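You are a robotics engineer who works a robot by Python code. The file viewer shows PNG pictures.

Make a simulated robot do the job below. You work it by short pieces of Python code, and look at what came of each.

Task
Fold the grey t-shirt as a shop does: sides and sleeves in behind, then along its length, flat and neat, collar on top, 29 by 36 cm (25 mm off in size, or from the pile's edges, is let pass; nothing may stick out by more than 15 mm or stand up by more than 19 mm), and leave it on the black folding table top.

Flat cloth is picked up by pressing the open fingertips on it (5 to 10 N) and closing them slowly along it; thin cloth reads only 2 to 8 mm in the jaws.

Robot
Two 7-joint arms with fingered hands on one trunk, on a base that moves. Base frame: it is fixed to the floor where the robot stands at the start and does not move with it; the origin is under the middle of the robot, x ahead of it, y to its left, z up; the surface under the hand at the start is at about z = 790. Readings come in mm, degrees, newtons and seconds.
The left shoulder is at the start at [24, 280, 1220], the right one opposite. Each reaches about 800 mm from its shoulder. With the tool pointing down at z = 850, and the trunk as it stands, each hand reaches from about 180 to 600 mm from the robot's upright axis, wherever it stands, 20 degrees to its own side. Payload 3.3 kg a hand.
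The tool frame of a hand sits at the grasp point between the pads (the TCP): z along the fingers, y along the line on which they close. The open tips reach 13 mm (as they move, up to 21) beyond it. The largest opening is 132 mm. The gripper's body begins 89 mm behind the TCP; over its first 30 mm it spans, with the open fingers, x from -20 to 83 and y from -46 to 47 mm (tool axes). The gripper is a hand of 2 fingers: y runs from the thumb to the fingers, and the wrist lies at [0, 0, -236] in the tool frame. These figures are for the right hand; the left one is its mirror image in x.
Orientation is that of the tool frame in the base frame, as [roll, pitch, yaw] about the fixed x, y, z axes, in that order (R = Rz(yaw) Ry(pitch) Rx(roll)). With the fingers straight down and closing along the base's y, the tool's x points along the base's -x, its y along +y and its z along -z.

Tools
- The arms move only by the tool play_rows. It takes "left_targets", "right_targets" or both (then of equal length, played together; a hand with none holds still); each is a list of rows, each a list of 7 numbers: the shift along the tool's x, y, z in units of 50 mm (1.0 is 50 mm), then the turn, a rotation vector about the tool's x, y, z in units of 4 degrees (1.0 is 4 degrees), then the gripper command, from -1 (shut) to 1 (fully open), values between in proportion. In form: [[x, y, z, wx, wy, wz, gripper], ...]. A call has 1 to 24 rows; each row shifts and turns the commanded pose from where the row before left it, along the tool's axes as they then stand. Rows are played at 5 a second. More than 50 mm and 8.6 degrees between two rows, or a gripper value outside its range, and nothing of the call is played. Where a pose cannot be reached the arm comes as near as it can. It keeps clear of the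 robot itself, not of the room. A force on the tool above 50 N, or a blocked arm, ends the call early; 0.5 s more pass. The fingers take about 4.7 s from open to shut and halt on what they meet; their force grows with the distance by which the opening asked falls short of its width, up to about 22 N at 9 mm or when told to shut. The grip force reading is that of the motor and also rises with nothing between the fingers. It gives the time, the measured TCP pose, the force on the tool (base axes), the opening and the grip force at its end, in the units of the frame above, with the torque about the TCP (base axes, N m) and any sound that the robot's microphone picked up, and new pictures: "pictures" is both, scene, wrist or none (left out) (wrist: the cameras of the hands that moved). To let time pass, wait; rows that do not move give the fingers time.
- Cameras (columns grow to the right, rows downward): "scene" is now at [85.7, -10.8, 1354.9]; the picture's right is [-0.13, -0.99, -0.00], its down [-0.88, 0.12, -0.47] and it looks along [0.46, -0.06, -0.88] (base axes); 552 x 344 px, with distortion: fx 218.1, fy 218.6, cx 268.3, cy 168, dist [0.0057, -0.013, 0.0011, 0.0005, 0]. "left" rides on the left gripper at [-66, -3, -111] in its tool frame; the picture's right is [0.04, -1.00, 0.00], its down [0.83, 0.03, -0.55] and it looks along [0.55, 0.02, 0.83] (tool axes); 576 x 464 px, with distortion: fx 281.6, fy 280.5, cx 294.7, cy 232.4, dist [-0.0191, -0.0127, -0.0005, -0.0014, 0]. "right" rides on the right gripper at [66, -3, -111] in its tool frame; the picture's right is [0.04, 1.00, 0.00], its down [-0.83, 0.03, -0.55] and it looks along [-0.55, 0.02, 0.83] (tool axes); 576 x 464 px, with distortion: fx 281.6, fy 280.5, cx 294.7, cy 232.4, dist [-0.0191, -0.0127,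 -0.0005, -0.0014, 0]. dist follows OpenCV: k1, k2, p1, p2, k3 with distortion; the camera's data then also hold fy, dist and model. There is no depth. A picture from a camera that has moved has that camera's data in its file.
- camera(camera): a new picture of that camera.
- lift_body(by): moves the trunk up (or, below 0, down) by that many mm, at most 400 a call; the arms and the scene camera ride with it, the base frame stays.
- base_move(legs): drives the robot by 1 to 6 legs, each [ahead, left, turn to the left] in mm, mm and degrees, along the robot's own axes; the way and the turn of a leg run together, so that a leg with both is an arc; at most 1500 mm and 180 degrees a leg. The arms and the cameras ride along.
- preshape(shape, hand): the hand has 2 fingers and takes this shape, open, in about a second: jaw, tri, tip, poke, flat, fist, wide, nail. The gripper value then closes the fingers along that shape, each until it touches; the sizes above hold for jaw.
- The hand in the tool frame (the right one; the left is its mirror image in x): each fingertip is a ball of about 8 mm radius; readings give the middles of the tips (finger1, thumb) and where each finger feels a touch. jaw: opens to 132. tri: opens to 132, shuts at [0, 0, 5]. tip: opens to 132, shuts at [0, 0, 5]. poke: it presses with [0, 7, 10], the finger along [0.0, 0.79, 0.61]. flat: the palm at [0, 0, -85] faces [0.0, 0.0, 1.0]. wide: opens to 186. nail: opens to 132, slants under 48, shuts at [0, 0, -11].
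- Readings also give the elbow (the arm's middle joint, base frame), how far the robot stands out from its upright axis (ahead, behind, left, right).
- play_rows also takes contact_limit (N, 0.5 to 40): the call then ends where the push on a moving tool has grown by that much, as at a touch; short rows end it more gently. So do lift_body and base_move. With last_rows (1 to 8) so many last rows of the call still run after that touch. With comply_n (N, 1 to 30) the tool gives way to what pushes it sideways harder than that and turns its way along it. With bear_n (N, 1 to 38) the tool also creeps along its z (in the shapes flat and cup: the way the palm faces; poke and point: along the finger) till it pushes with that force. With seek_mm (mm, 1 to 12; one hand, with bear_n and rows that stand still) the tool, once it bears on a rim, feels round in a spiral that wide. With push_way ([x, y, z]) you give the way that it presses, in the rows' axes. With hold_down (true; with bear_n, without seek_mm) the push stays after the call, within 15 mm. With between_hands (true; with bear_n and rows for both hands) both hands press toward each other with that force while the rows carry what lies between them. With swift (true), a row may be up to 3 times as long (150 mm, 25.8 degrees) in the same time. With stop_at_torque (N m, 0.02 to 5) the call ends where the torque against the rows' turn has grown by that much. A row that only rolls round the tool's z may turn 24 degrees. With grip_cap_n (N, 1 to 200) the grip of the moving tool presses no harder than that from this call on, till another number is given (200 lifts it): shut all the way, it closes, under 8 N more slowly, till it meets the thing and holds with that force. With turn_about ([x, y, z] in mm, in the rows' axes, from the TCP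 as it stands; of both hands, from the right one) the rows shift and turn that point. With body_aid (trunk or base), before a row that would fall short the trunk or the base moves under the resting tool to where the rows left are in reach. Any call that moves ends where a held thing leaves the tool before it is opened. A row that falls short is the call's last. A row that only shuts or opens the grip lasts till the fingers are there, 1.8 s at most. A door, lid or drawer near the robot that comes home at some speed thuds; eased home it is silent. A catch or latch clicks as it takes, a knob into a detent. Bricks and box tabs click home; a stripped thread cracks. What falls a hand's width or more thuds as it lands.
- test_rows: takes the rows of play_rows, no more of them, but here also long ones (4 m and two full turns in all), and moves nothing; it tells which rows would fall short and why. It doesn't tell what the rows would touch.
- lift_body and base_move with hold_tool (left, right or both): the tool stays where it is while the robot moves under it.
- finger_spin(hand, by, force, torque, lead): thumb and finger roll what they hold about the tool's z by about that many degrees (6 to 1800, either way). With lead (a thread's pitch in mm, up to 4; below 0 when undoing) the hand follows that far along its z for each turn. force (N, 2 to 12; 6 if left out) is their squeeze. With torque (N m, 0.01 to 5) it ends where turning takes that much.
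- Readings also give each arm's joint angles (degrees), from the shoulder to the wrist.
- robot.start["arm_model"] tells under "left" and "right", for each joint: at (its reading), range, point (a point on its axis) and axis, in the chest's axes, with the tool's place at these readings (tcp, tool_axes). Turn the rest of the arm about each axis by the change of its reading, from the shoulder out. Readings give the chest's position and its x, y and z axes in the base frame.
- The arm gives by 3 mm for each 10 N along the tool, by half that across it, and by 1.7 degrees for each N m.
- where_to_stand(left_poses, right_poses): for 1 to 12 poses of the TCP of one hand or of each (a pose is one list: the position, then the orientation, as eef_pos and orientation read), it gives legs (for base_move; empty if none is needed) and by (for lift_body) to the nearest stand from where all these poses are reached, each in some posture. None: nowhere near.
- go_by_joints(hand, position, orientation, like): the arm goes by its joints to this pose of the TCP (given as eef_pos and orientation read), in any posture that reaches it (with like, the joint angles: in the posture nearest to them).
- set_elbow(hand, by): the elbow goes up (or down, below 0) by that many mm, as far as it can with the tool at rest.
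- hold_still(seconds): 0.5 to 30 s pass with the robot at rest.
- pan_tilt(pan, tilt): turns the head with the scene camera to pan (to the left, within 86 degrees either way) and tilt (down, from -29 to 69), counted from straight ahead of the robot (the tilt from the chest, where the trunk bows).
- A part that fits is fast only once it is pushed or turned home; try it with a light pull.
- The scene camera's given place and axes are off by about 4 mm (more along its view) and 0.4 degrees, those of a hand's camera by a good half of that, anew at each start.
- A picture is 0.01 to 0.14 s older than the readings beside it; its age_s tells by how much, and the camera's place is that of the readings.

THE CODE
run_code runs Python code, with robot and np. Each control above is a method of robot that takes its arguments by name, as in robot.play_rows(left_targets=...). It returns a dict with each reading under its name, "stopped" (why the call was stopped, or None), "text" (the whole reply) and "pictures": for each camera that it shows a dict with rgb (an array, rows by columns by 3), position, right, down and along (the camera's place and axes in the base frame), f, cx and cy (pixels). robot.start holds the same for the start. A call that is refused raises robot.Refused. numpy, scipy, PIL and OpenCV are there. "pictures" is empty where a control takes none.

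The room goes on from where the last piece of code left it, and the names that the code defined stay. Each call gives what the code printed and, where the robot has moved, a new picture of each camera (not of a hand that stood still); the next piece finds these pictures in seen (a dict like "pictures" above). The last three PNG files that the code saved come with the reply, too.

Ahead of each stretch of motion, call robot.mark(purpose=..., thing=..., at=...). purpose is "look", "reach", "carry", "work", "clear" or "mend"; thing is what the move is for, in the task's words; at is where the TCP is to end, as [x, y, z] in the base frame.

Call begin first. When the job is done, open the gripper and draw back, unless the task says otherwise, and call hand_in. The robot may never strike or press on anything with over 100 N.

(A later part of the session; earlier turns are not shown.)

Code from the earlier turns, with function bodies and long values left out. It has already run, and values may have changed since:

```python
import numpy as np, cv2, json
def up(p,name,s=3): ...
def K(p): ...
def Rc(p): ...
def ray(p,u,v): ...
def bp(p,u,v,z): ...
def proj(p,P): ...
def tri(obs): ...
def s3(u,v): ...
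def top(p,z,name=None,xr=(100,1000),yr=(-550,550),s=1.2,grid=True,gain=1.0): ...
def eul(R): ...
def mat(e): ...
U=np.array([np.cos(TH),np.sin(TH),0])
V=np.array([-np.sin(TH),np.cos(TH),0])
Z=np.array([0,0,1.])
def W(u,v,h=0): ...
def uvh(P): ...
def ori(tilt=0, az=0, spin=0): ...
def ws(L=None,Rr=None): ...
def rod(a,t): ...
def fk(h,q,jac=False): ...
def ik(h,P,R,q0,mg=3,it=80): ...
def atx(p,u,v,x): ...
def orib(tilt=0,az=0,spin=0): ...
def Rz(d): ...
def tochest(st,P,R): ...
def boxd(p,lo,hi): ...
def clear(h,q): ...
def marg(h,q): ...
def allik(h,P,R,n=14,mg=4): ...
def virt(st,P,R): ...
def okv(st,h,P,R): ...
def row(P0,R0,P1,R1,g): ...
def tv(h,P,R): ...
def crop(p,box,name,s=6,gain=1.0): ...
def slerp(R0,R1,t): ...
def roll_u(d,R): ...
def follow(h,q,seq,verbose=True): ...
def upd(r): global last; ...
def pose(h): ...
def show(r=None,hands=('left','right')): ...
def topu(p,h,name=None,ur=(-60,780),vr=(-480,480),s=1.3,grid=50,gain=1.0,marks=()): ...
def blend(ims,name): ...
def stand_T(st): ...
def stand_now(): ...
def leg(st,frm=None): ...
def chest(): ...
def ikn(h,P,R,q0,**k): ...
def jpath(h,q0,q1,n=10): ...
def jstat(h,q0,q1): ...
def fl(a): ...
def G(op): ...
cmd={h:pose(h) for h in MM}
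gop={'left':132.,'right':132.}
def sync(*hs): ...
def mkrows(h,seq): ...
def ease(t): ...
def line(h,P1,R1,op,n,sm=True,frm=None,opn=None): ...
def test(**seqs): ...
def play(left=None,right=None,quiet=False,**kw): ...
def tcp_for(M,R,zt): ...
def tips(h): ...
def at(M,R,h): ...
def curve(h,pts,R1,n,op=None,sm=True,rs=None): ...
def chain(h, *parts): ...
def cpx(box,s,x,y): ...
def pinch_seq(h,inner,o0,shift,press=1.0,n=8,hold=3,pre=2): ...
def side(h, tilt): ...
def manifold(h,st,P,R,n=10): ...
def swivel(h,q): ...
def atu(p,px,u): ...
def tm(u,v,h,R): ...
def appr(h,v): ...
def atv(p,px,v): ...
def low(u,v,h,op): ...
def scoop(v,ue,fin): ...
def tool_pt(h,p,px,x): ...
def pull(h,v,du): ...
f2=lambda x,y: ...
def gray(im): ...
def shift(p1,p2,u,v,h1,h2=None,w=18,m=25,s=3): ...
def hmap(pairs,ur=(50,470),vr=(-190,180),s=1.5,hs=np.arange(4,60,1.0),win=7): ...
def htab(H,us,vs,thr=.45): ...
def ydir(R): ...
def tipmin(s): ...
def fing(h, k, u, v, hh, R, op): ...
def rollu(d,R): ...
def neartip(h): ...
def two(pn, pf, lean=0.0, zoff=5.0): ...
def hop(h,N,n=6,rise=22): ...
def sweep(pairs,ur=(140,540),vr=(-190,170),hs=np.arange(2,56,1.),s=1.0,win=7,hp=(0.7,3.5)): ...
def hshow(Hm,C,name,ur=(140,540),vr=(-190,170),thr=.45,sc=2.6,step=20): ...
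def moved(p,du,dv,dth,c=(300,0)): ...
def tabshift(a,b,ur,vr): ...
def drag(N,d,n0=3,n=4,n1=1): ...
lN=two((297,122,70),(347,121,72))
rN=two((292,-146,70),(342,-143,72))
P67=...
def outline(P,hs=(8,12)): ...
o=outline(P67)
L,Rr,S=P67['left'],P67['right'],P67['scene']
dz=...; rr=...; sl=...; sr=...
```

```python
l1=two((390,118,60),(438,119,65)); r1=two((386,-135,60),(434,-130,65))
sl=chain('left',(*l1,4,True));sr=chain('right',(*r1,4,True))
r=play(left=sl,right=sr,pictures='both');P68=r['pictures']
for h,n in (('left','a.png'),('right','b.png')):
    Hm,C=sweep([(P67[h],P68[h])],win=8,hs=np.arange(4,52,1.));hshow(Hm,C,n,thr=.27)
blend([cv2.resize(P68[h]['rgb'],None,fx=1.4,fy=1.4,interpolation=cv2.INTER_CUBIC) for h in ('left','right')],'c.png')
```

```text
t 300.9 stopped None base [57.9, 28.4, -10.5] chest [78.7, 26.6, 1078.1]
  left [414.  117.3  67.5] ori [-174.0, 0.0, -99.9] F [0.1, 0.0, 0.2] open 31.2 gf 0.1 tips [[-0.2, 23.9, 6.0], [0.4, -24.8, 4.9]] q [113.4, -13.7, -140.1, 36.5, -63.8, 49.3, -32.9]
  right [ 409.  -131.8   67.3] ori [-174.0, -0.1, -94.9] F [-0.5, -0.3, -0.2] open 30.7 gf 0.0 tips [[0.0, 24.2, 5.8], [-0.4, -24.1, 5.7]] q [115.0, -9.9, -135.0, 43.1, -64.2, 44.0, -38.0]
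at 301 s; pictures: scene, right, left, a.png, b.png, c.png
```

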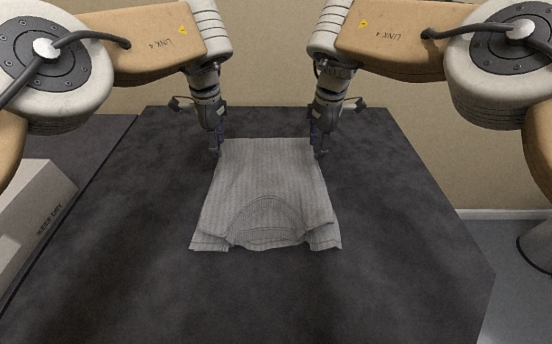

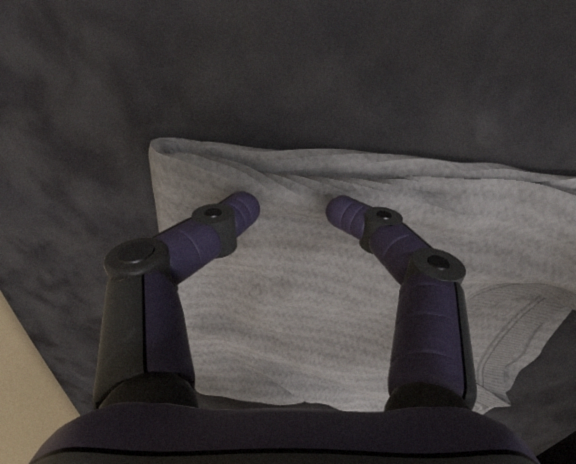

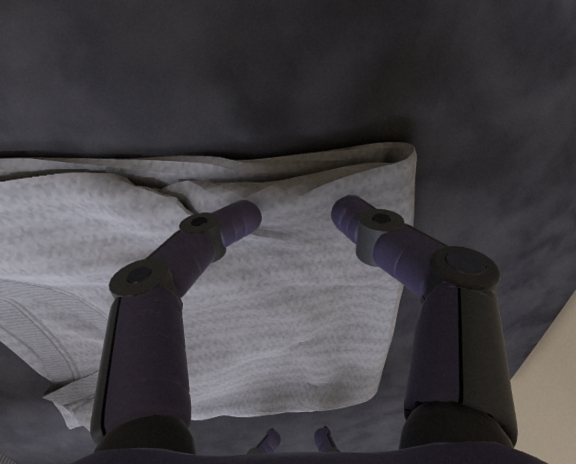

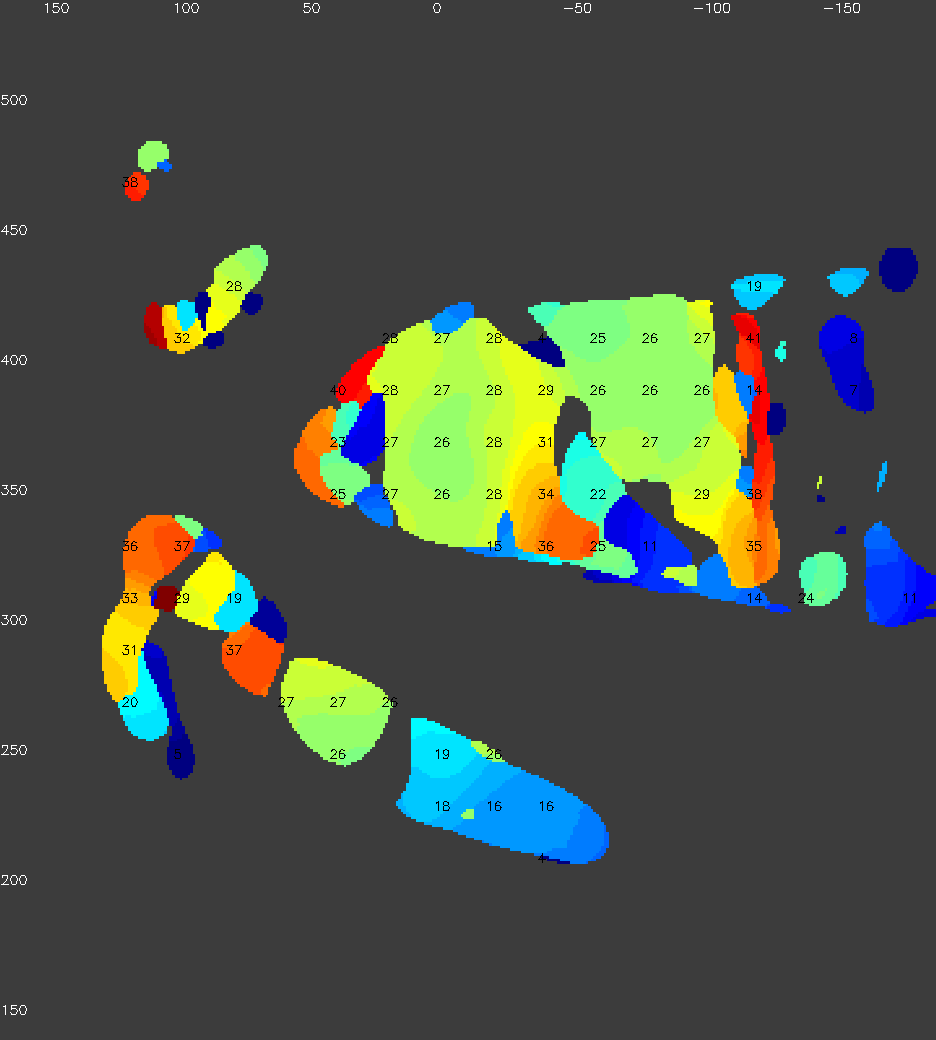

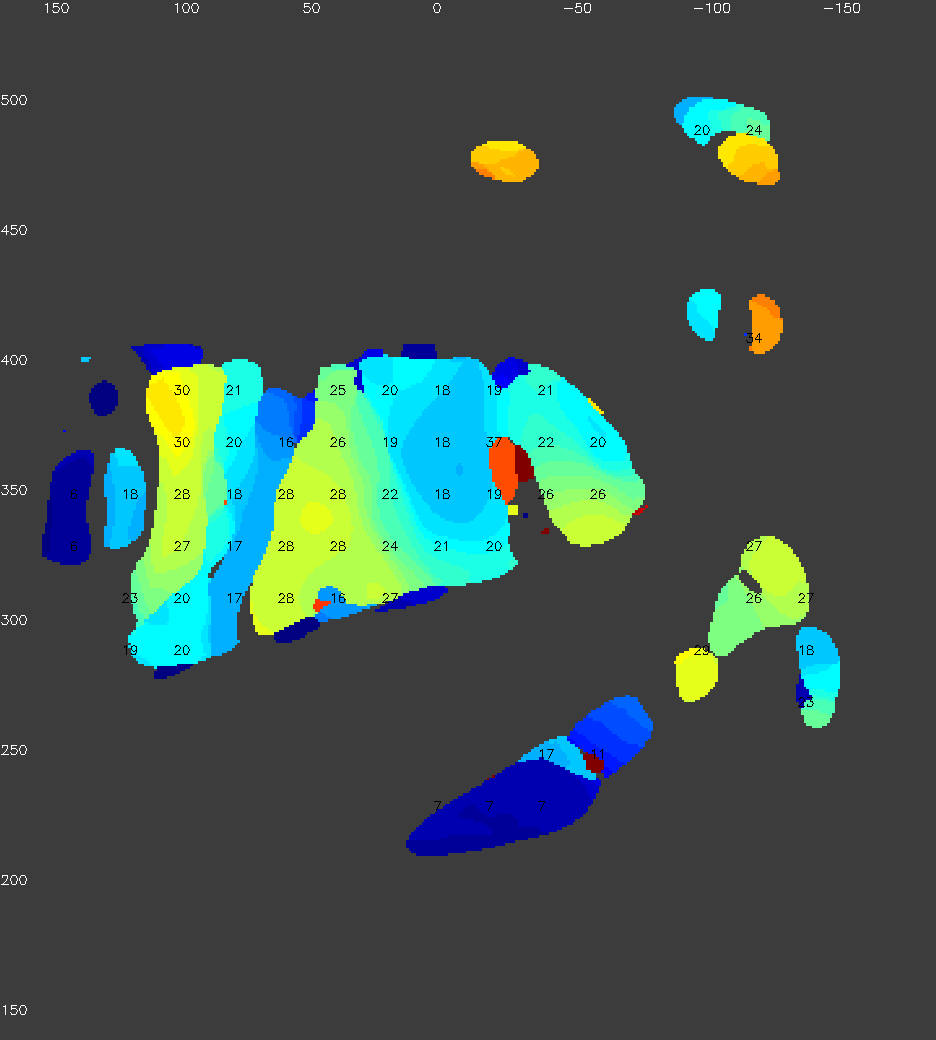

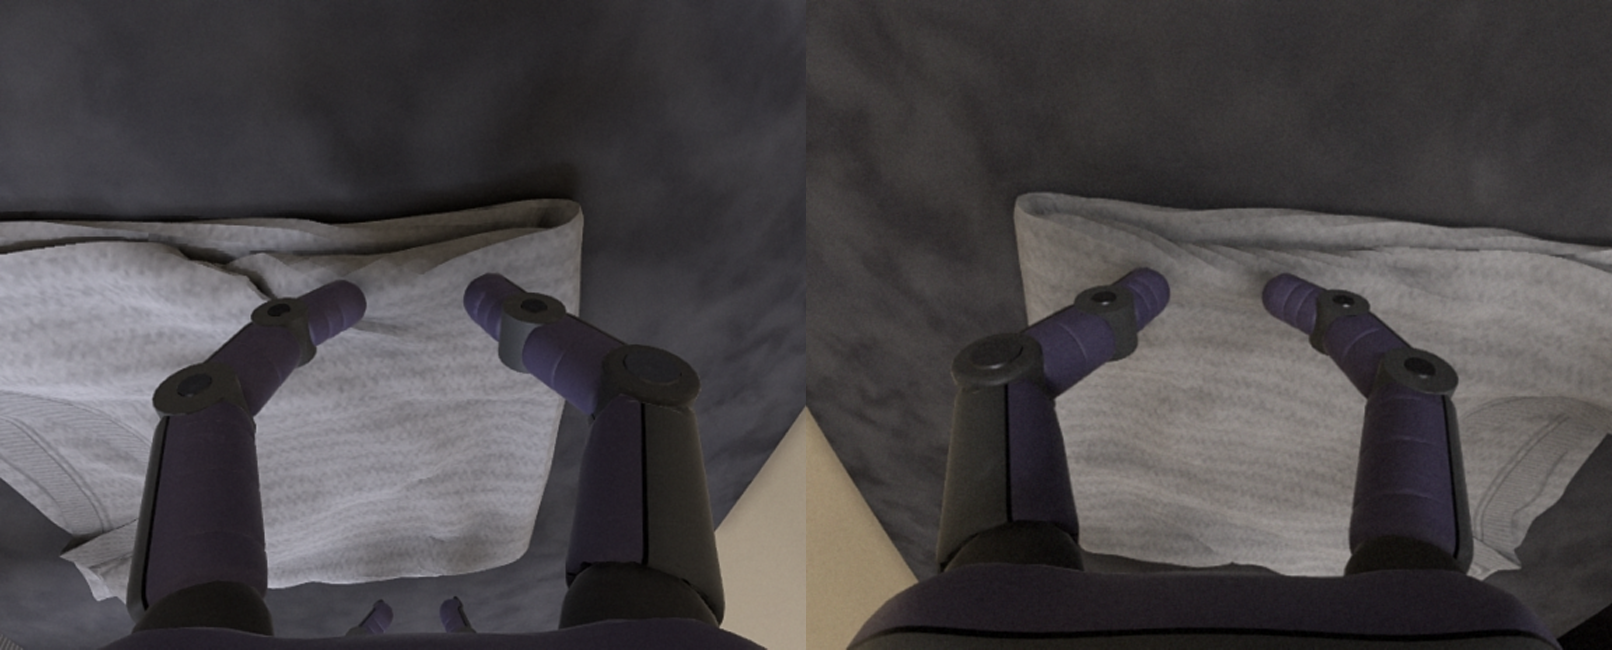

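```python
l2=two((390,113,25),(438,115,29)); r2=two((386,-129,24),(434,-126,28))
sl=line('left',*l2,4);sr=line('right',*r2,4)
rr=test(left=sl+drag(l2,V*5-Z*4),right=sr+drag(r2,-V*5-Z*4))
if 'every row' in rr['text']:
    r=play(left=sl,right=sr);print(tips('left'),tips('right'))
    r=play(left=drag(l2,V*5),right=drag(r2,-V*5),bear_n=11,pictures='both');print(tips('left'),tips('right'));P69=r['pictures']
    up(P69['left'],'a.png',2);up(P69['right'],'b.png',2);topu(P69['scene'],15,'c.png',ur=(100,580),vr=(-240,240),s=2.2,gain=1.3)
```

```text
every row is in reach
left fingertips at the last pose, as now bent (base frame): [[606.0, 53.0, 805.0], [654.0, 46.0, 810.0]]
right fingertips at the last pose, as now bent (base frame): [[553.0, -192.0, 804.0], [601.0, -198.0, 809.0]]
t 302.1 stopped None base [57.9, 28.4, -10.5] chest [78.4, 26.8, 1078.2]
  left [413.7 113.2  32.1] ori [-175.2, 0.2, -98.8] F [0.8, 0.1, 1.1] open 31.0 gf 0.2 tips [[-0.2, 23.9, 6.0], [0.4, -24.8, 4.9]] q [108.0, -15.9, -144.2, 32.4, -60.2, 50.8, -30.1]
  right [ 409.6 -127.2   31.4] ori [-175.0, -0.1, -97.3] F [-0.5, -0.3, 2.2] open 30.7 gf 0.1 tips [[0.3, 24.3, 5.1], [-0.4, -24.1, 5.7]] q [109.5, -12.5, -137.9, 38.2, -62.0, 44.7, -35.4]
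[array([390.4, 112.5,  24.1]), array([438.8, 113.7,  29.3])] [array([ 386. , -129. ,   24.2]), array([ 434.1, -125.3,   27.8])]
t 304.2 stopped None base [57.9, 28.4, -10.5] chest [76.5, 27.1, 1078.3]
  left [414.  117.6  26.6] ori [-175.3, 0.0, -98.8] F [-0.9, -2.8, 10.8] open 31.2 gf 0.0 tips [[-0.4, 22.4, 5.0], [-0.2, -23.3, 4.1]] q [107.1, -15.4, -144.8, 32.0, -59.2, 50.9, -30.0]
  right [ 408.5 -131.3   26.2] ori [-175.4, 0.2, -97.3] F [-0.3, 2.7, 11.4] open 30.7 gf 0.1 tips [[-0.1, 21.6, 5.5], [-0.4, -24.1, 5.7]] q [108.7, -11.9, -138.2, 38.1, -61.4, 44.7, -35.7]
[array([392.1, 117.2,  19.8]), array([437.6, 118.7,  24.4])] [array([ 387.4, -132.5,   19. ]), array([ 432.9, -129.4,   22.5])]
at 304 s; pictures: scene, right, left, a.png, b.png, c.png
```

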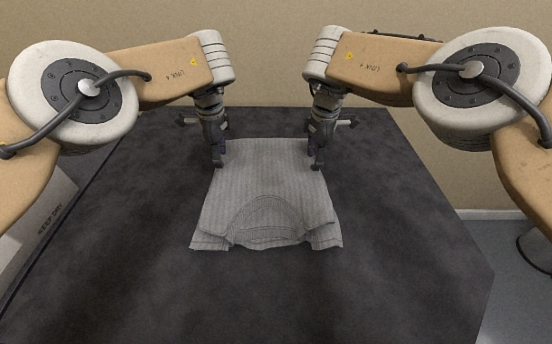

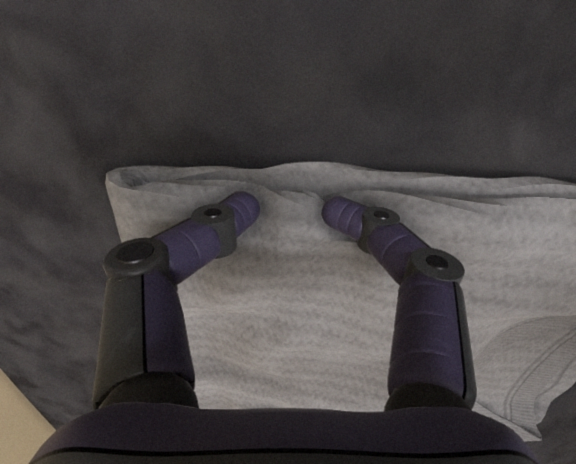

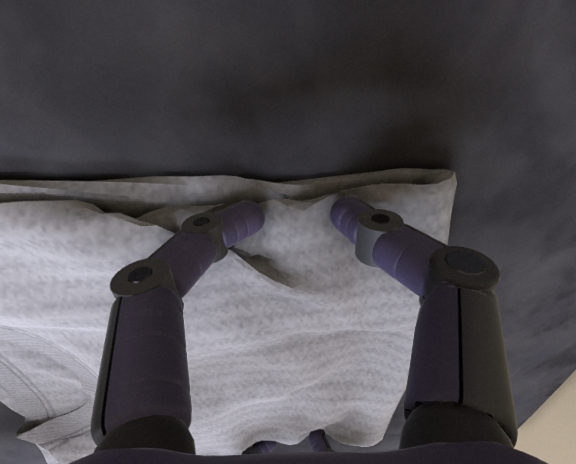

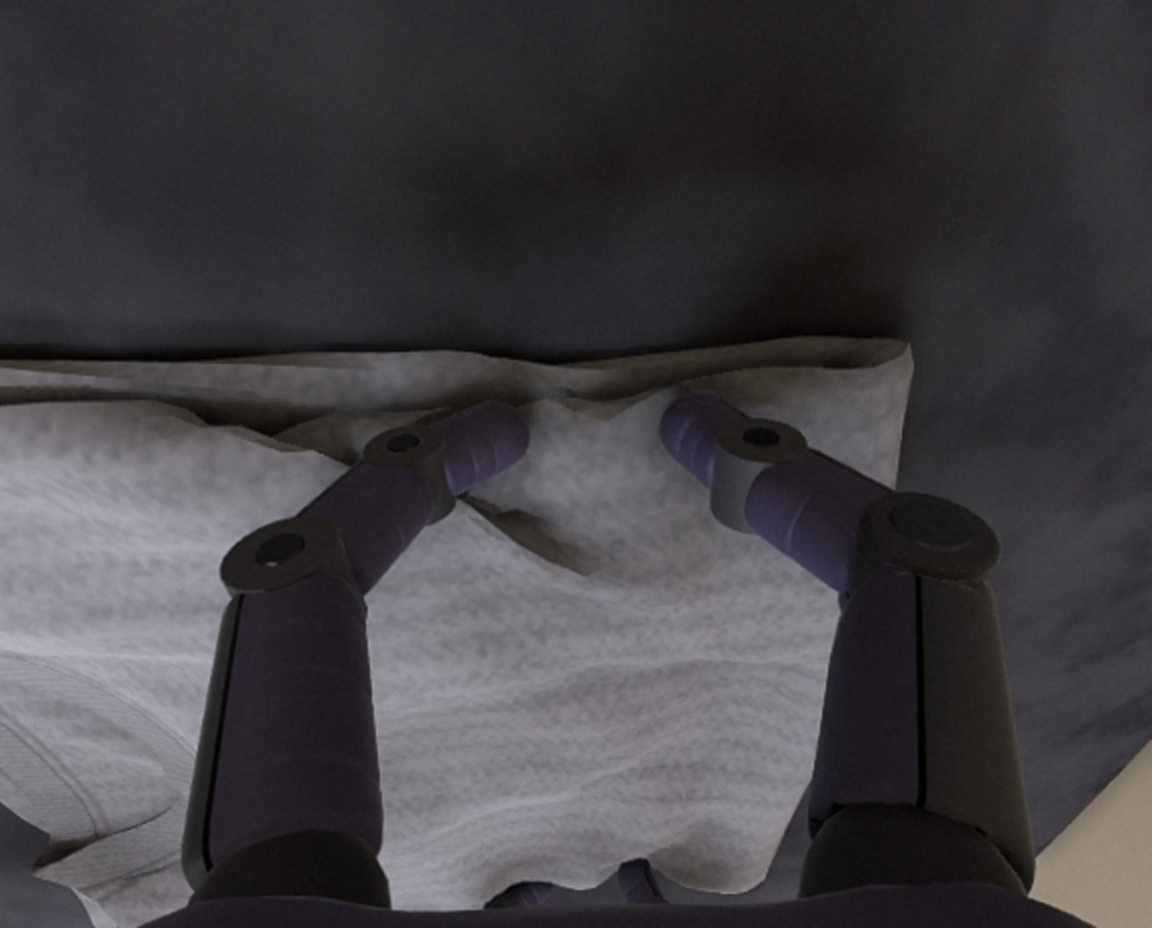

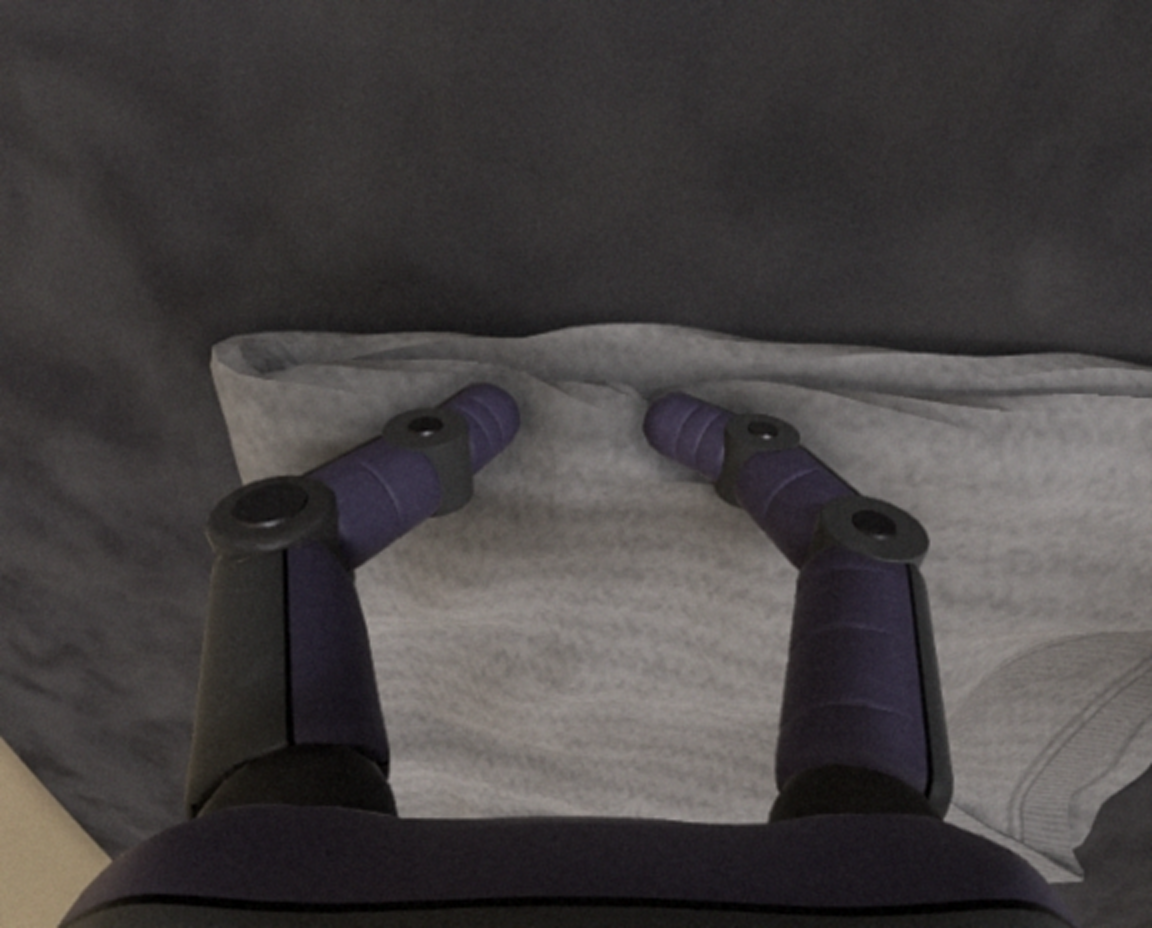

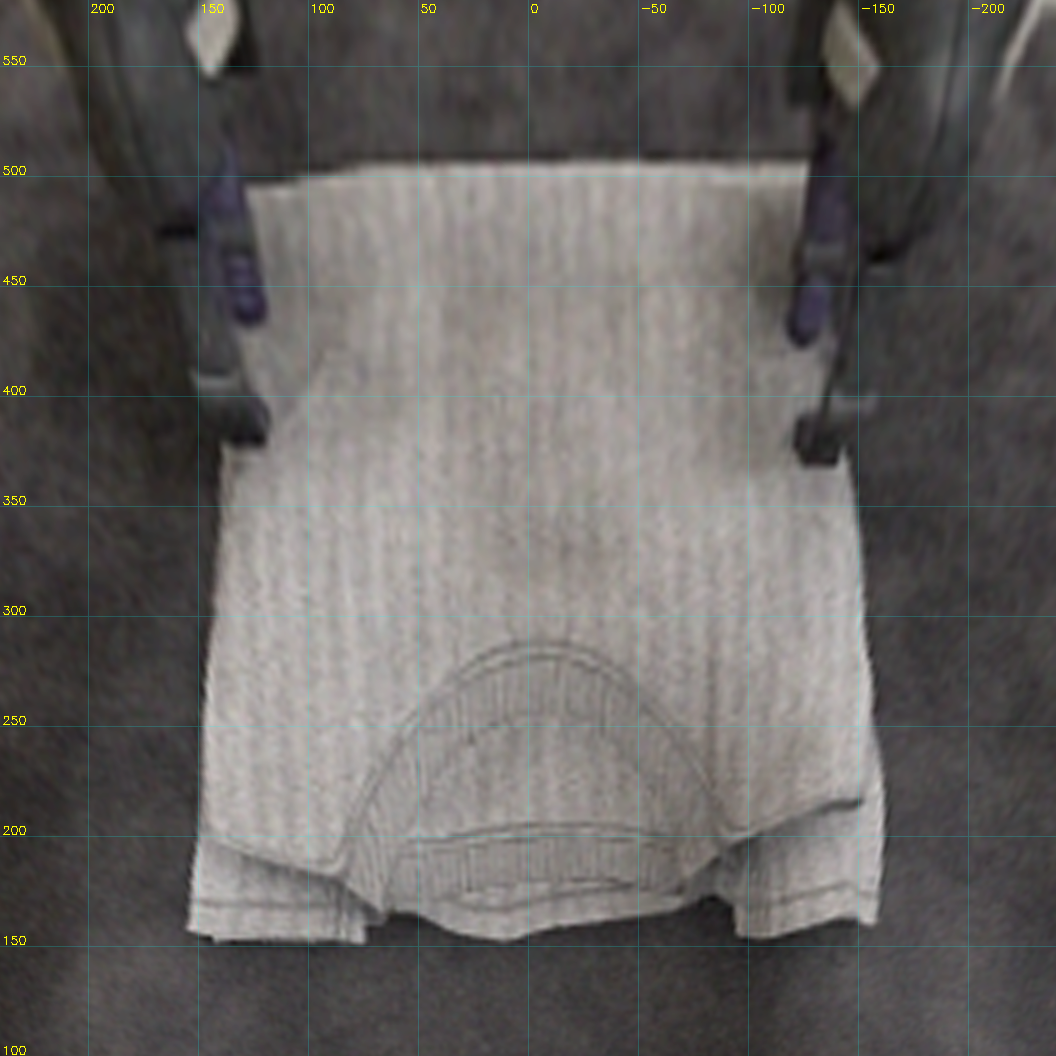

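```python
sync()
print(outline(P69)['left'][::6].round(0).tolist(),outline(P69)['right'][::6].round(0).tolist())
def foldpose(h,u0,v0,u1,v1,hh,tilt):
    # outer tip (u0,v0), inner tip (u1,v1)
    A,B=(u0,v0,hh),(u1,v1,hh)
    N=two(A,B,0.)
    # finger1 outboard: left y=+v ; right y=-v
    for s in (1,-1):
        N=two(A,B,s*tilt)
        if N[1][:,2]@U>0: return N
for tilt in (15,25,35):
    l1=foldpose('left',484,120,489,66,62,tilt);r1=foldpose('right',488,-130,492,-76,62,tilt)
    l2=foldpose('left',484,120,489,66,24,tilt);r2=foldpose('right',488,-130,492,-76,24,tilt)
    print(tilt,'cam side',(l1[1]@np.array([-1,0,0]))@U,(r1[1]@np.array([1,0,0]))@U)
    sl=hop('left',l1,15,26);sr=hop('right',r1,15,26)
    sl+=line('left',*l2,4,frm=sl[-1]);sr+=line('right',*r2,4,frm=sr[-1])
    rr=test(left=sl,right=sr)
```

```text
[[283.0, 135.0], [301.0, 136.0], [317.0, 135.0], [332.0, 134.0], [349.0, 136.0], [365.0, 135.0], [381.0, 135.0], [398.0, 132.0], [415.0, 131.0], [432.0, 132.0], [450.0, 134.0], [467.0, 136.0], [486.0, 135.0]] [[506.0, -136.0], [486.0, -142.0], [468.0, -143.0], [450.0, -146.0], [433.0, -147.0], [416.0, -152.0], [400.0, -155.0], [384.0, -155.0], [367.0, -155.0], [351.0, -157.0], [335.0, -157.0], [319.0, -159.0], [303.0, -162.0]]
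15 cam side 0.9618116333571275 0.9632866797550401
left hand would fall short: row 4, 5, 6, 7, 9, 11, 14 (row 4: joint 3 at its end (1 is at the shoulder); short by 8.0 mm and 7.0 degrees; another posture of the arm reaches the last pose; with body_aid the robot looks for a place from which the rows are in reach)
right hand would fall short: row 5, 6, 7, 8, 10, 12, 14 (row 5: joint 3 at its end (1 is at the shoulder); short by 9.0 mm and 7.0 degrees; the last pose is in reach with the trunk moved by -50.0 mm; with body_aid the robot looks for a place from which the rows are in reach)
left fingertips at the last pose, as now bent (base frame): [[699.0, 33.0, 805.0], [694.0, -12.0, 806.0]]
right fingertips at the last pose, as now bent (base frame): [[657.0, -204.0, 805.0], [669.0, -159.0, 805.0]]
25 cam side 0.9024475267660305 0.9038315316246692
left hand would fall short: row 3, 4, 6, 7, 8, 9, 10, 11 (row 3: joint 3 at its end (1 is at the shoulder); short by 3.0 mm and 3.0 degrees; another posture of the arm reaches the last pose; with body_aid the robot looks for a place from which the rows are in reach)
right hand would fall short: row 5, 6, 7, 8, 9, 10, 11, 12 (row 5: the arm would meet the robot's body; short by 4.0 mm and 3.0 degrees; another posture of the arm reaches the last pose; with body_aid the robot looks for a place from which the rows are in reach)
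left fingertips at the last pose, as now bent (base frame): [[698.0, 33.0, 805.0], [693.0, -12.0, 806.0]]
right fingertips at the last pose, as now bent (base frame): [[657.0, -204.0, 805.0], [669.0, -159.0, 805.0]]
35 cam side 0.8156630087346303 0.8169139197667055
left hand would fall short: row 4, 5, 6, 7, 8, 9, 10 (row 4: the arm would meet the robot's body; short by 4.0 mm and 4.0 degrees; another posture of the arm reaches the last pose; with body_aid the robot looks for a place from which the rows are in reach)
right hand would fall short: row 7, 8, 9, 10 (row 7: the arm would meet the robot's body; short by 6.0 mm and 6.0 degrees; another posture of the arm reaches the last pose; with body_aid the robot looks for a place from which the rows are in reach)
left fingertips at the last pose, as now bent (base frame): [[699.0, 33.0, 805.0], [694.0, -12.0, 806.0]]
right fingertips at the last pose, as now bent (base frame): [[657.0, -204.0, 805.0], [669.0, -159.0, 805.0]]
at 304 s; pictures: scene
```

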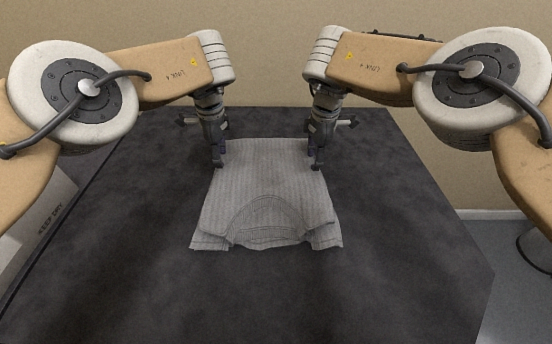

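```python
def way(h,tl,az,um,hm,vm,tend):
    sg=1 if h=='left' else -1
    end=foldpose(h,484,120,489,66,62,tend) if h=='left' else foldpose(h,488,-130,492,-76,62,tend)
    P,R=cmd[h]
    mid=(W(um,sg*vm-(0 if sg>0 else 10),hm),ori(tl,-sg*az,90-sg*30),36)
    s=[(P+Z*9,R,gop[h]),(P+Z*24,R,gop[h])]
    s+=line(h,*mid,6,sm=False,frm=s[-1]);s+=line(h,*end,9,sm=False,frm=s[-1])
    return s
def qtest(**seqs):
    r=robot.test_rows(**{h+'_targets':mkrows(h,s) for h,s in seqs.items()});return r['text']
for tl,az,um,hm,vm,tend in [(25,10,440,75,120,28),(30,15,440,75,120,30),(30,25,440,80,120,30),(25,20,420,75,130,30),(35,20,460,80,130,32)]:
    try:
        t=qtest(left=way('left',tl,az,um,hm,vm,tend),right=way('right',tl,az,um,hm,vm,tend))
        print((tl,az,um,hm,vm,tend),[x[:130] for x in t.split('\n')[:2]])
    except Exception as e: print((tl,az),e)
```

```text
(25, 10, 440, 75, 120, 28) ['every row is in reach', 'left fingertips at the last pose, as now bent (base frame): [[698.0, 33.0, 843.0], [693.0, -12.0, 844.0]]']
(30, 15, 440, 75, 120, 30) ['every row is in reach', 'left fingertips at the last pose, as now bent (base frame): [[699.0, 33.0, 843.0], [694.0, -12.0, 844.0]]']
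(30, 25, 440, 80, 120, 30) ['every row is in reach', 'left fingertips at the last pose, as now bent (base frame): [[698.0, 33.0, 843.0], [693.0, -12.0, 844.0]]']
(25, 20, 420, 75, 130, 30) ['every row is in reach', 'left fingertips at the last pose, as now bent (base frame): [[699.0, 33.0, 843.0], [694.0, -12.0, 844.0]]']
(35, 20, 460, 80, 130, 32) ['every row is in reach', 'left fingertips at the last pose, as now bent (base frame): [[699.0, 34.0, 843.0], [694.0, -12.0, 844.0]]']
at 304 s; pictures: scene
```

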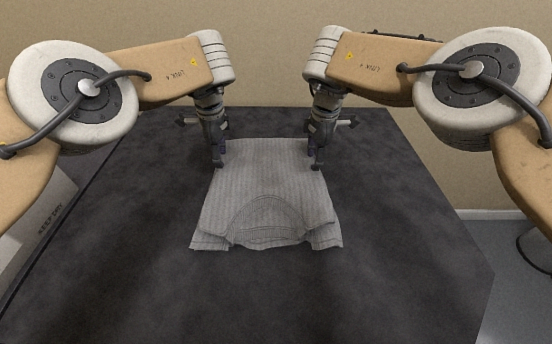

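```python
sl=way('left',25,10,440,75,120,28);sr=way('right',25,10,440,75,120,28)
print(tipmin(sl),tipmin(sr))
robot.mark(purpose='work',thing='grey t-shirt: press the cross fold flat',at=fl(W(486,93,28)))
r=play(left=sl,right=sr,pictures='both');P70=r['pictures']
up(P70['left'],'a.png',2);up(P70['right'],'b.png',2);print(tips('left'),tips('right'))
```

```text
[29, 44, 46, 49, 52, 54, 57, 60, 60, 60, 60, 60, 60, 60, 61, 61, 62] [28, 43, 46, 49, 52, 54, 57, 60, 60, 60, 60, 60, 60, 60, 61, 61, 62]
t 308.2 stopped None base [57.9, 28.4, -10.5] chest [78.8, 26.7, 1078.5]
  left [484.2  92.7  62. ] ori [-180.0, 28.1, 174.2] F [-0.6, 0.0, 0.3] open 37.0 gf 0.1 tips [[-0.1, 25.7, 5.4], [0.3, -26.8, 4.7]] q [110.8, -11.4, -128.7, 44.6, -57.4, 15.0, -111.2]
  right [ 488.2 -102.5   62.1] ori [-180.0, -28.0, -14.7] F [-0.5, -0.5, -0.3] open 35.5 gf 0.1 tips [[-0.2, 26.0, 4.8], [-0.2, -27.7, 5.0]] q [109.4, -11.8, -126.6, 41.3, -58.8, 14.5, -115.1]
[array([484.5, 118.6,  57.3]), array([488.5,  66.2,  57.7])] [array([ 488.5, -128.6,   57.8]), array([492.2, -75. ,  57.6])]
at 308 s; pictures: scene, right, left, a.png, b.png
```

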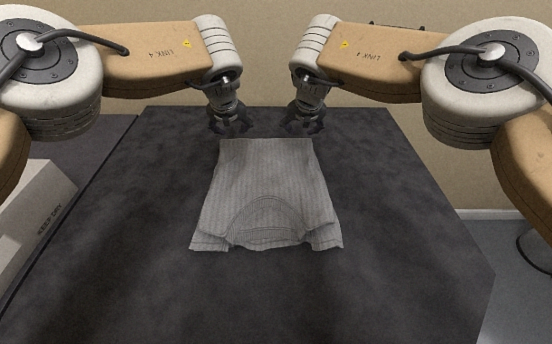

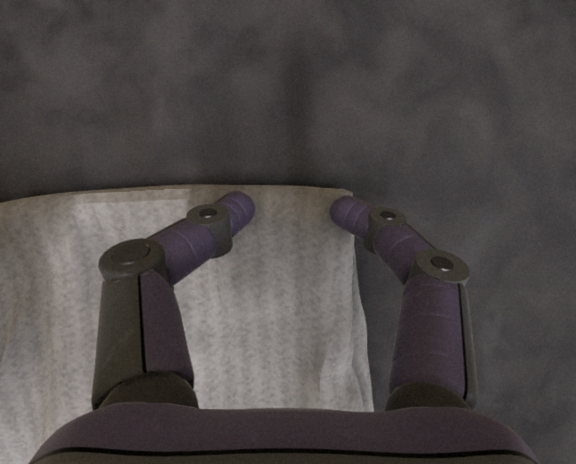

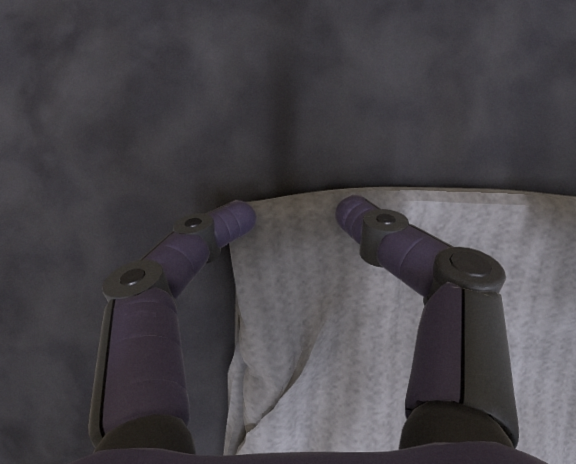

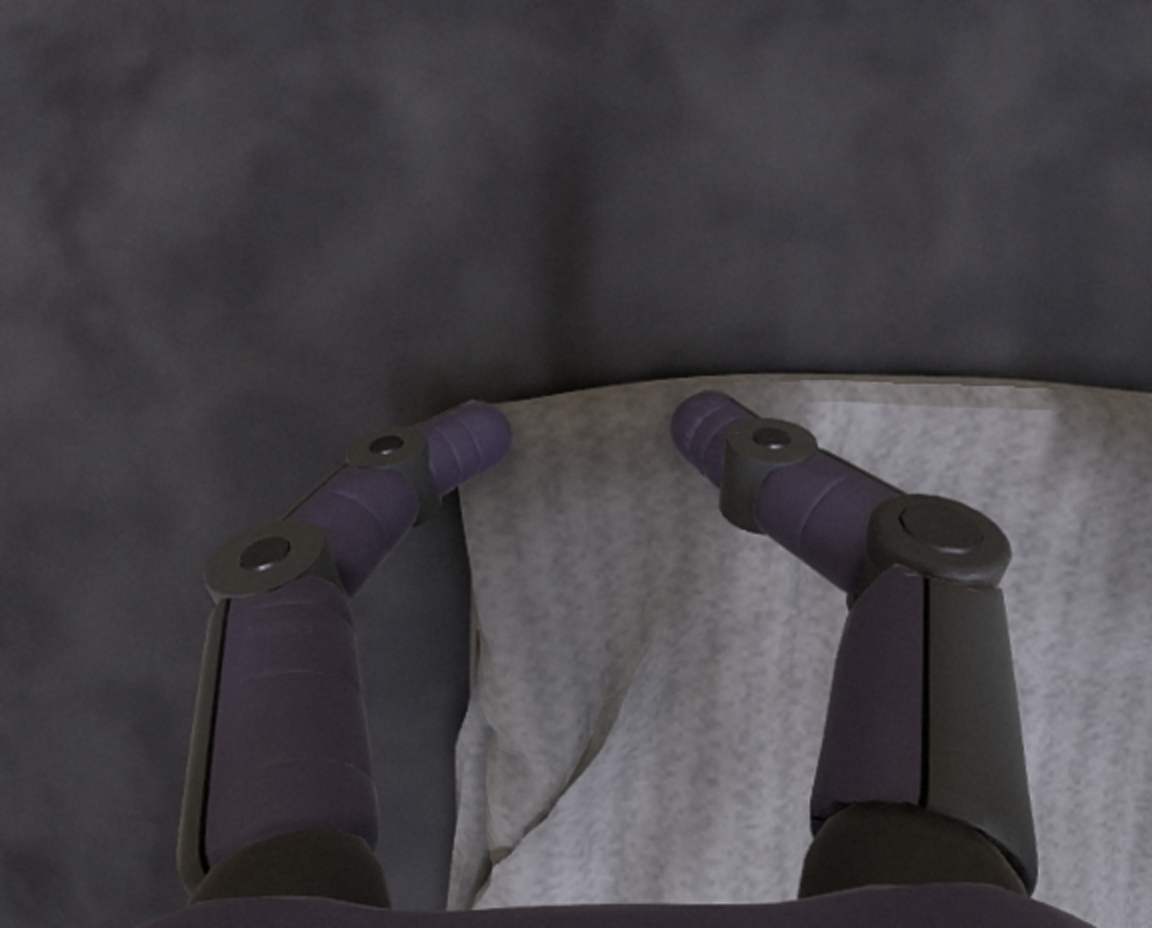

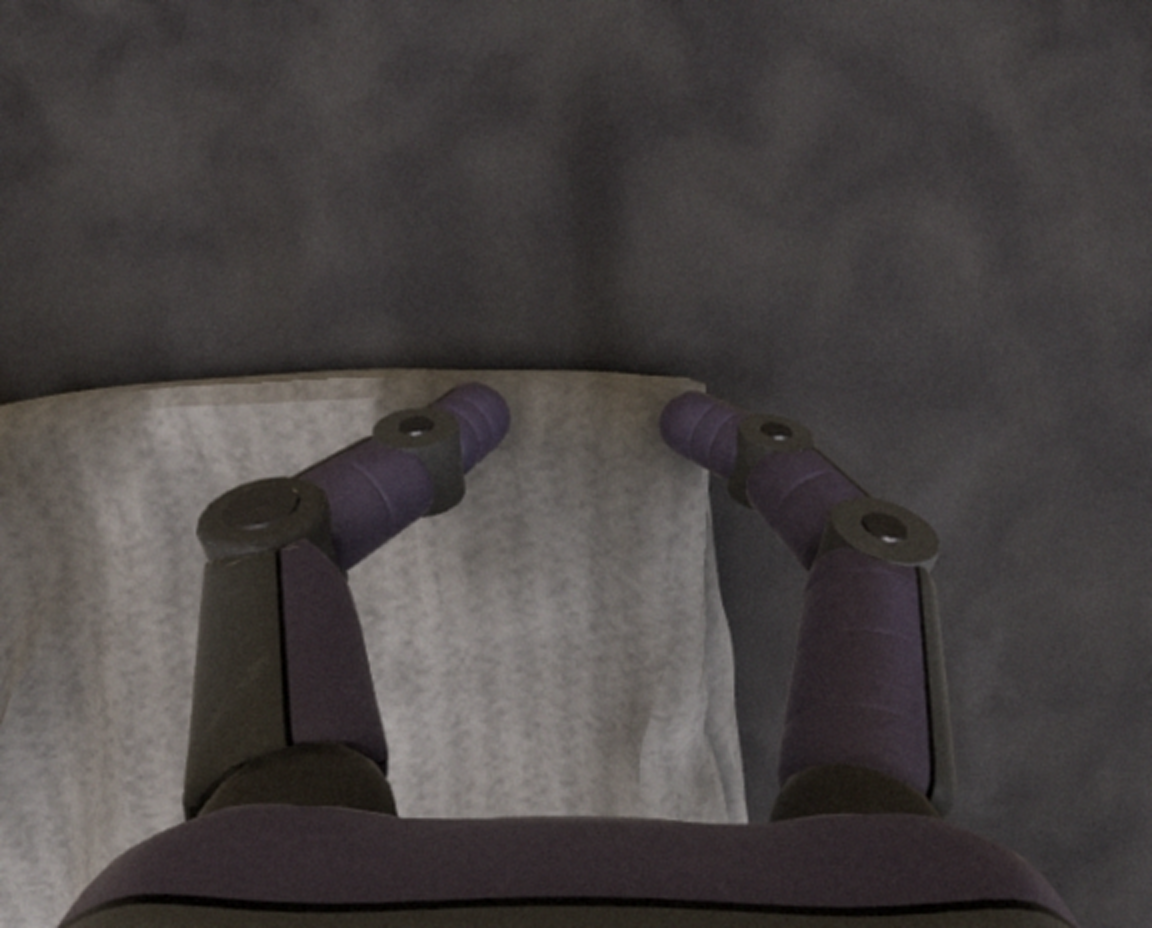

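```python
L,Rr=P70['left'],P70['right']
print('cams',uvh(L['position']),uvh(Rr['position']))
for px in [(505,403),(600,386),(700,376),(800,374),(1000,378),(1140,392),(458,495),(470,580),(470,700),(455,745),(448,900)]:
    print('L',px,[uvh(bp(L,*f2(*px),785+h)).round(0) for h in (12,22,32)])
for px in [(705,383),(600,373),(450,369),(300,373),(100,388),(710,490),(720,590),(735,680),(747,815)]:
    print('R',px,[uvh(bp(Rr,*f2(*px),785+h)).round(0) for h in (12,22,32)])
Hm,C=sweep([(L,Rr)],win=8,hs=np.arange(4,52,1.));hshow(Hm,C,'a.png',thr=.2)
blend([topu(L,22,None,(380,540),(-190,170),2.2,20),topu(Rr,22,None,(380,540),(-190,170),2.2,20)],'b.png')
```

```text
cams [491.   91.5 191.6] [ 494.9 -100.4  191.5]
L (505, 403) [array([492., 122.,  12.]), array([492., 120.,  22.]), array([492., 118.,  32.])]
L (600, 386) [array([499.,  92.,  12.]), array([499.,  92.,  22.]), array([498.,  92.,  32.])]
L (700, 376) [array([504.,  61.,  12.]), array([503.,  62.,  22.]), array([502.,  64.,  32.])]
L (800, 374) [array([506.,  29.,  12.]), array([505.,  33.,  22.]), array([505.,  36.,  32.])]
L (1000, 378) [array([509., -35.,  12.]), array([508., -28.,  22.]), array([507., -21.,  32.])]
L (1140, 392) [array([507., -82.,  12.]), array([507., -73.,  22.]), array([506., -63.,  32.])]
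L (458, 495) [array([461., 136.,  12.]), array([463., 133.,  22.]), array([465., 131.,  32.])]
L (470, 580) [array([433., 131.,  12.]), array([437., 129.,  22.]), array([440., 127.,  32.])]
L (470, 700) [array([392., 130.,  12.]), array([397., 127.,  22.]), array([403., 125.,  32.])]
L (455, 745) [array([375., 134.,  12.]), array([381., 132.,  22.]), array([388., 129.,  32.])]
L (448, 900) [array([315., 135.,  12.]), array([325., 133.,  22.]), array([335., 130.,  32.])]
R (705, 383) [array([ 503., -141.,   12.]), array([ 502., -139.,   22.]), array([ 502., -136.,   32.])]
R (600, 373) [array([ 507., -108.,   12.]), array([ 506., -107.,   22.]), array([ 505., -107.,   32.])]
R (450, 369) [array([509., -61.,  12.]), array([508., -63.,  22.]), array([508., -65.,  32.])]
R (300, 373) [array([509., -14.,  12.]), array([509., -18.,  22.]), array([508., -23.,  32.])]
R (100, 388) [array([507.,  51.,  12.]), array([506.,  42.,  22.]), array([505.,  34.,  32.])]
R (710, 490) [array([ 468., -142.,   12.]), array([ 470., -140.,   22.]), array([ 471., -137.,   32.])]
R (720, 590) [array([ 435., -145.,   12.]), array([ 438., -143.,   22.]), array([ 441., -140.,   32.])]
R (735, 680) [array([ 403., -150.,   12.]), array([ 408., -148.,   22.]), array([ 413., -145.,   32.])]
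R (747, 815) [array([ 353., -155.,   12.]), array([ 361., -152.,   22.]), array([ 369., -149.,   32.])]
at 308 s; pictures: a.png, b.png
```

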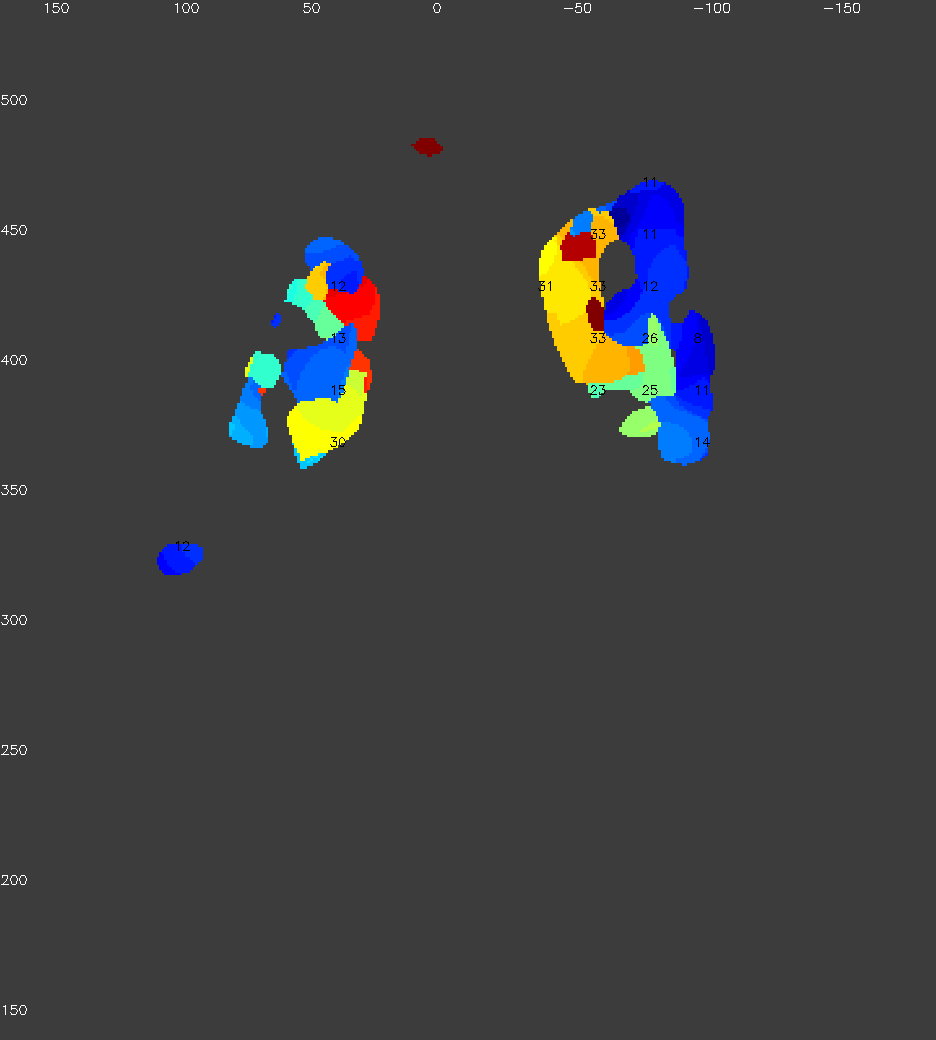

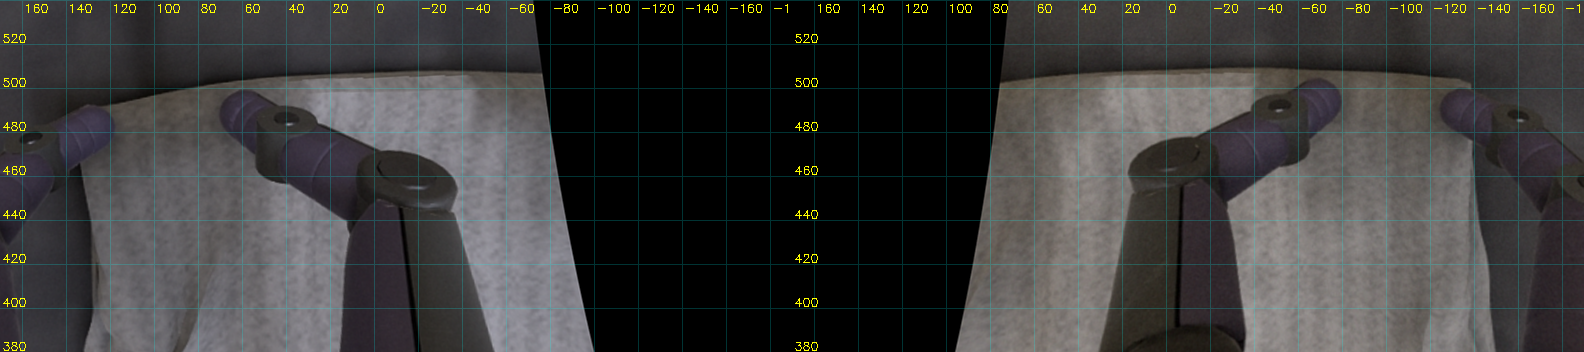

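```python
l1=foldpose('left',480,121,490,69,46,28);r1=foldpose('right',490,-129,495,-76,46,28)
l2=foldpose('left',481,121,491,69,25,28);r2=foldpose('right',491,-129,496,-76,25,28)
sl=chain('left',(*l1,2),(*l2,3));sr=chain('right',(*r1,2),(*r2,3))
rr=test(left=sl,right=sr)
if 'every row' in rr['text']:
    r=play(left=sl,right=sr);print(tips('left'),tips('right'))
    r=play(left=[l2]*5,right=[r2]*5,bear_n=12,pictures='both');print(tips('left'),tips('right'));P71=r['pictures']
    up(P71['left'],'a.png',2);up(P71['right'],'b.png',2);topu(P71['scene'],15,'c.png',ur=(100,580),vr=(-240,240),s=2.2,gain=1.3)
```

```text
every row is in reach
left fingertips at the last pose, as now bent (base frame): [[696.0, 39.0, 806.0], [696.0, -14.0, 806.0]]
right fingertips at the last pose, as now bent (base frame): [[659.0, -207.0, 806.0], [674.0, -157.0, 806.0]]
t 309.7 stopped None base [57.9, 28.4, -10.5] chest [78.1, 26.7, 1078.6]
  left [484.1  95.3  26.4] ori [179.9, 28.0, -180.0] F [0.0, 0.0, 4.2] open 37.0 gf 0.0 tips [[0.3, 24.7, 5.0], [0.3, -26.1, 4.2]] q [104.8, -15.5, -131.9, 37.0, -57.7, 14.8, -107.4]
  right [ 492.1 -102.6   25.8] ori [180.0, -28.0, -16.0] F [0.3, -1.1, 2.3] open 35.8 gf 0.1 tips [[-0.2, 26.0, 4.8], [-0.2, -27.7, 5.0]] q [103.9, -14.3, -129.9, 35.6, -56.2, 14.4, -114.4]
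[array([481.5, 119.9,  21.9]), array([490.8,  70. ,  22.5])] [array([ 491.8, -128.7,   21.5]), array([496.7, -75.2,  21.3])]
t 311.2 stopped None base [57.9, 28.4, -10.5] chest [76.0, 27.0, 1078.7]
  left [485.2  95.8  24.9] ori [179.7, 28.1, 179.9] F [-1.3, -0.7, 11.0] open 36.7 gf 0.0 tips [[0.3, 24.7, 5.0], [0.5, -26.9, 3.9]] q [103.8, -16.7, -133.6, 34.2, -57.3, 16.4, -108.0]
  right [ 494.4 -103.2   23.1] ori [179.7, -28.3, -16.0] F [-1.7, -0.2, 9.8] open 37.9 gf 0.0 tips [[-0.2, 26.0, 4.8], [-0.2, -27.7, 5.0]] q [102.4, -16.1, -132.4, 31.4, -55.5, 16.7, -115.1]
  ! left_mean force [-1.1, -0.14, 8.71]
  ! right_mean force [-1.1, -0.41, 6.72]
[array([482.6, 120.5,  20.5]), array([491.7,  69.7,  21.1])] [array([ 494.1, -129.3,   18.9]), array([499.1, -75.8,  18.5])]
at 311 s; pictures: scene, right, left, a.png, b.png, c.png
```

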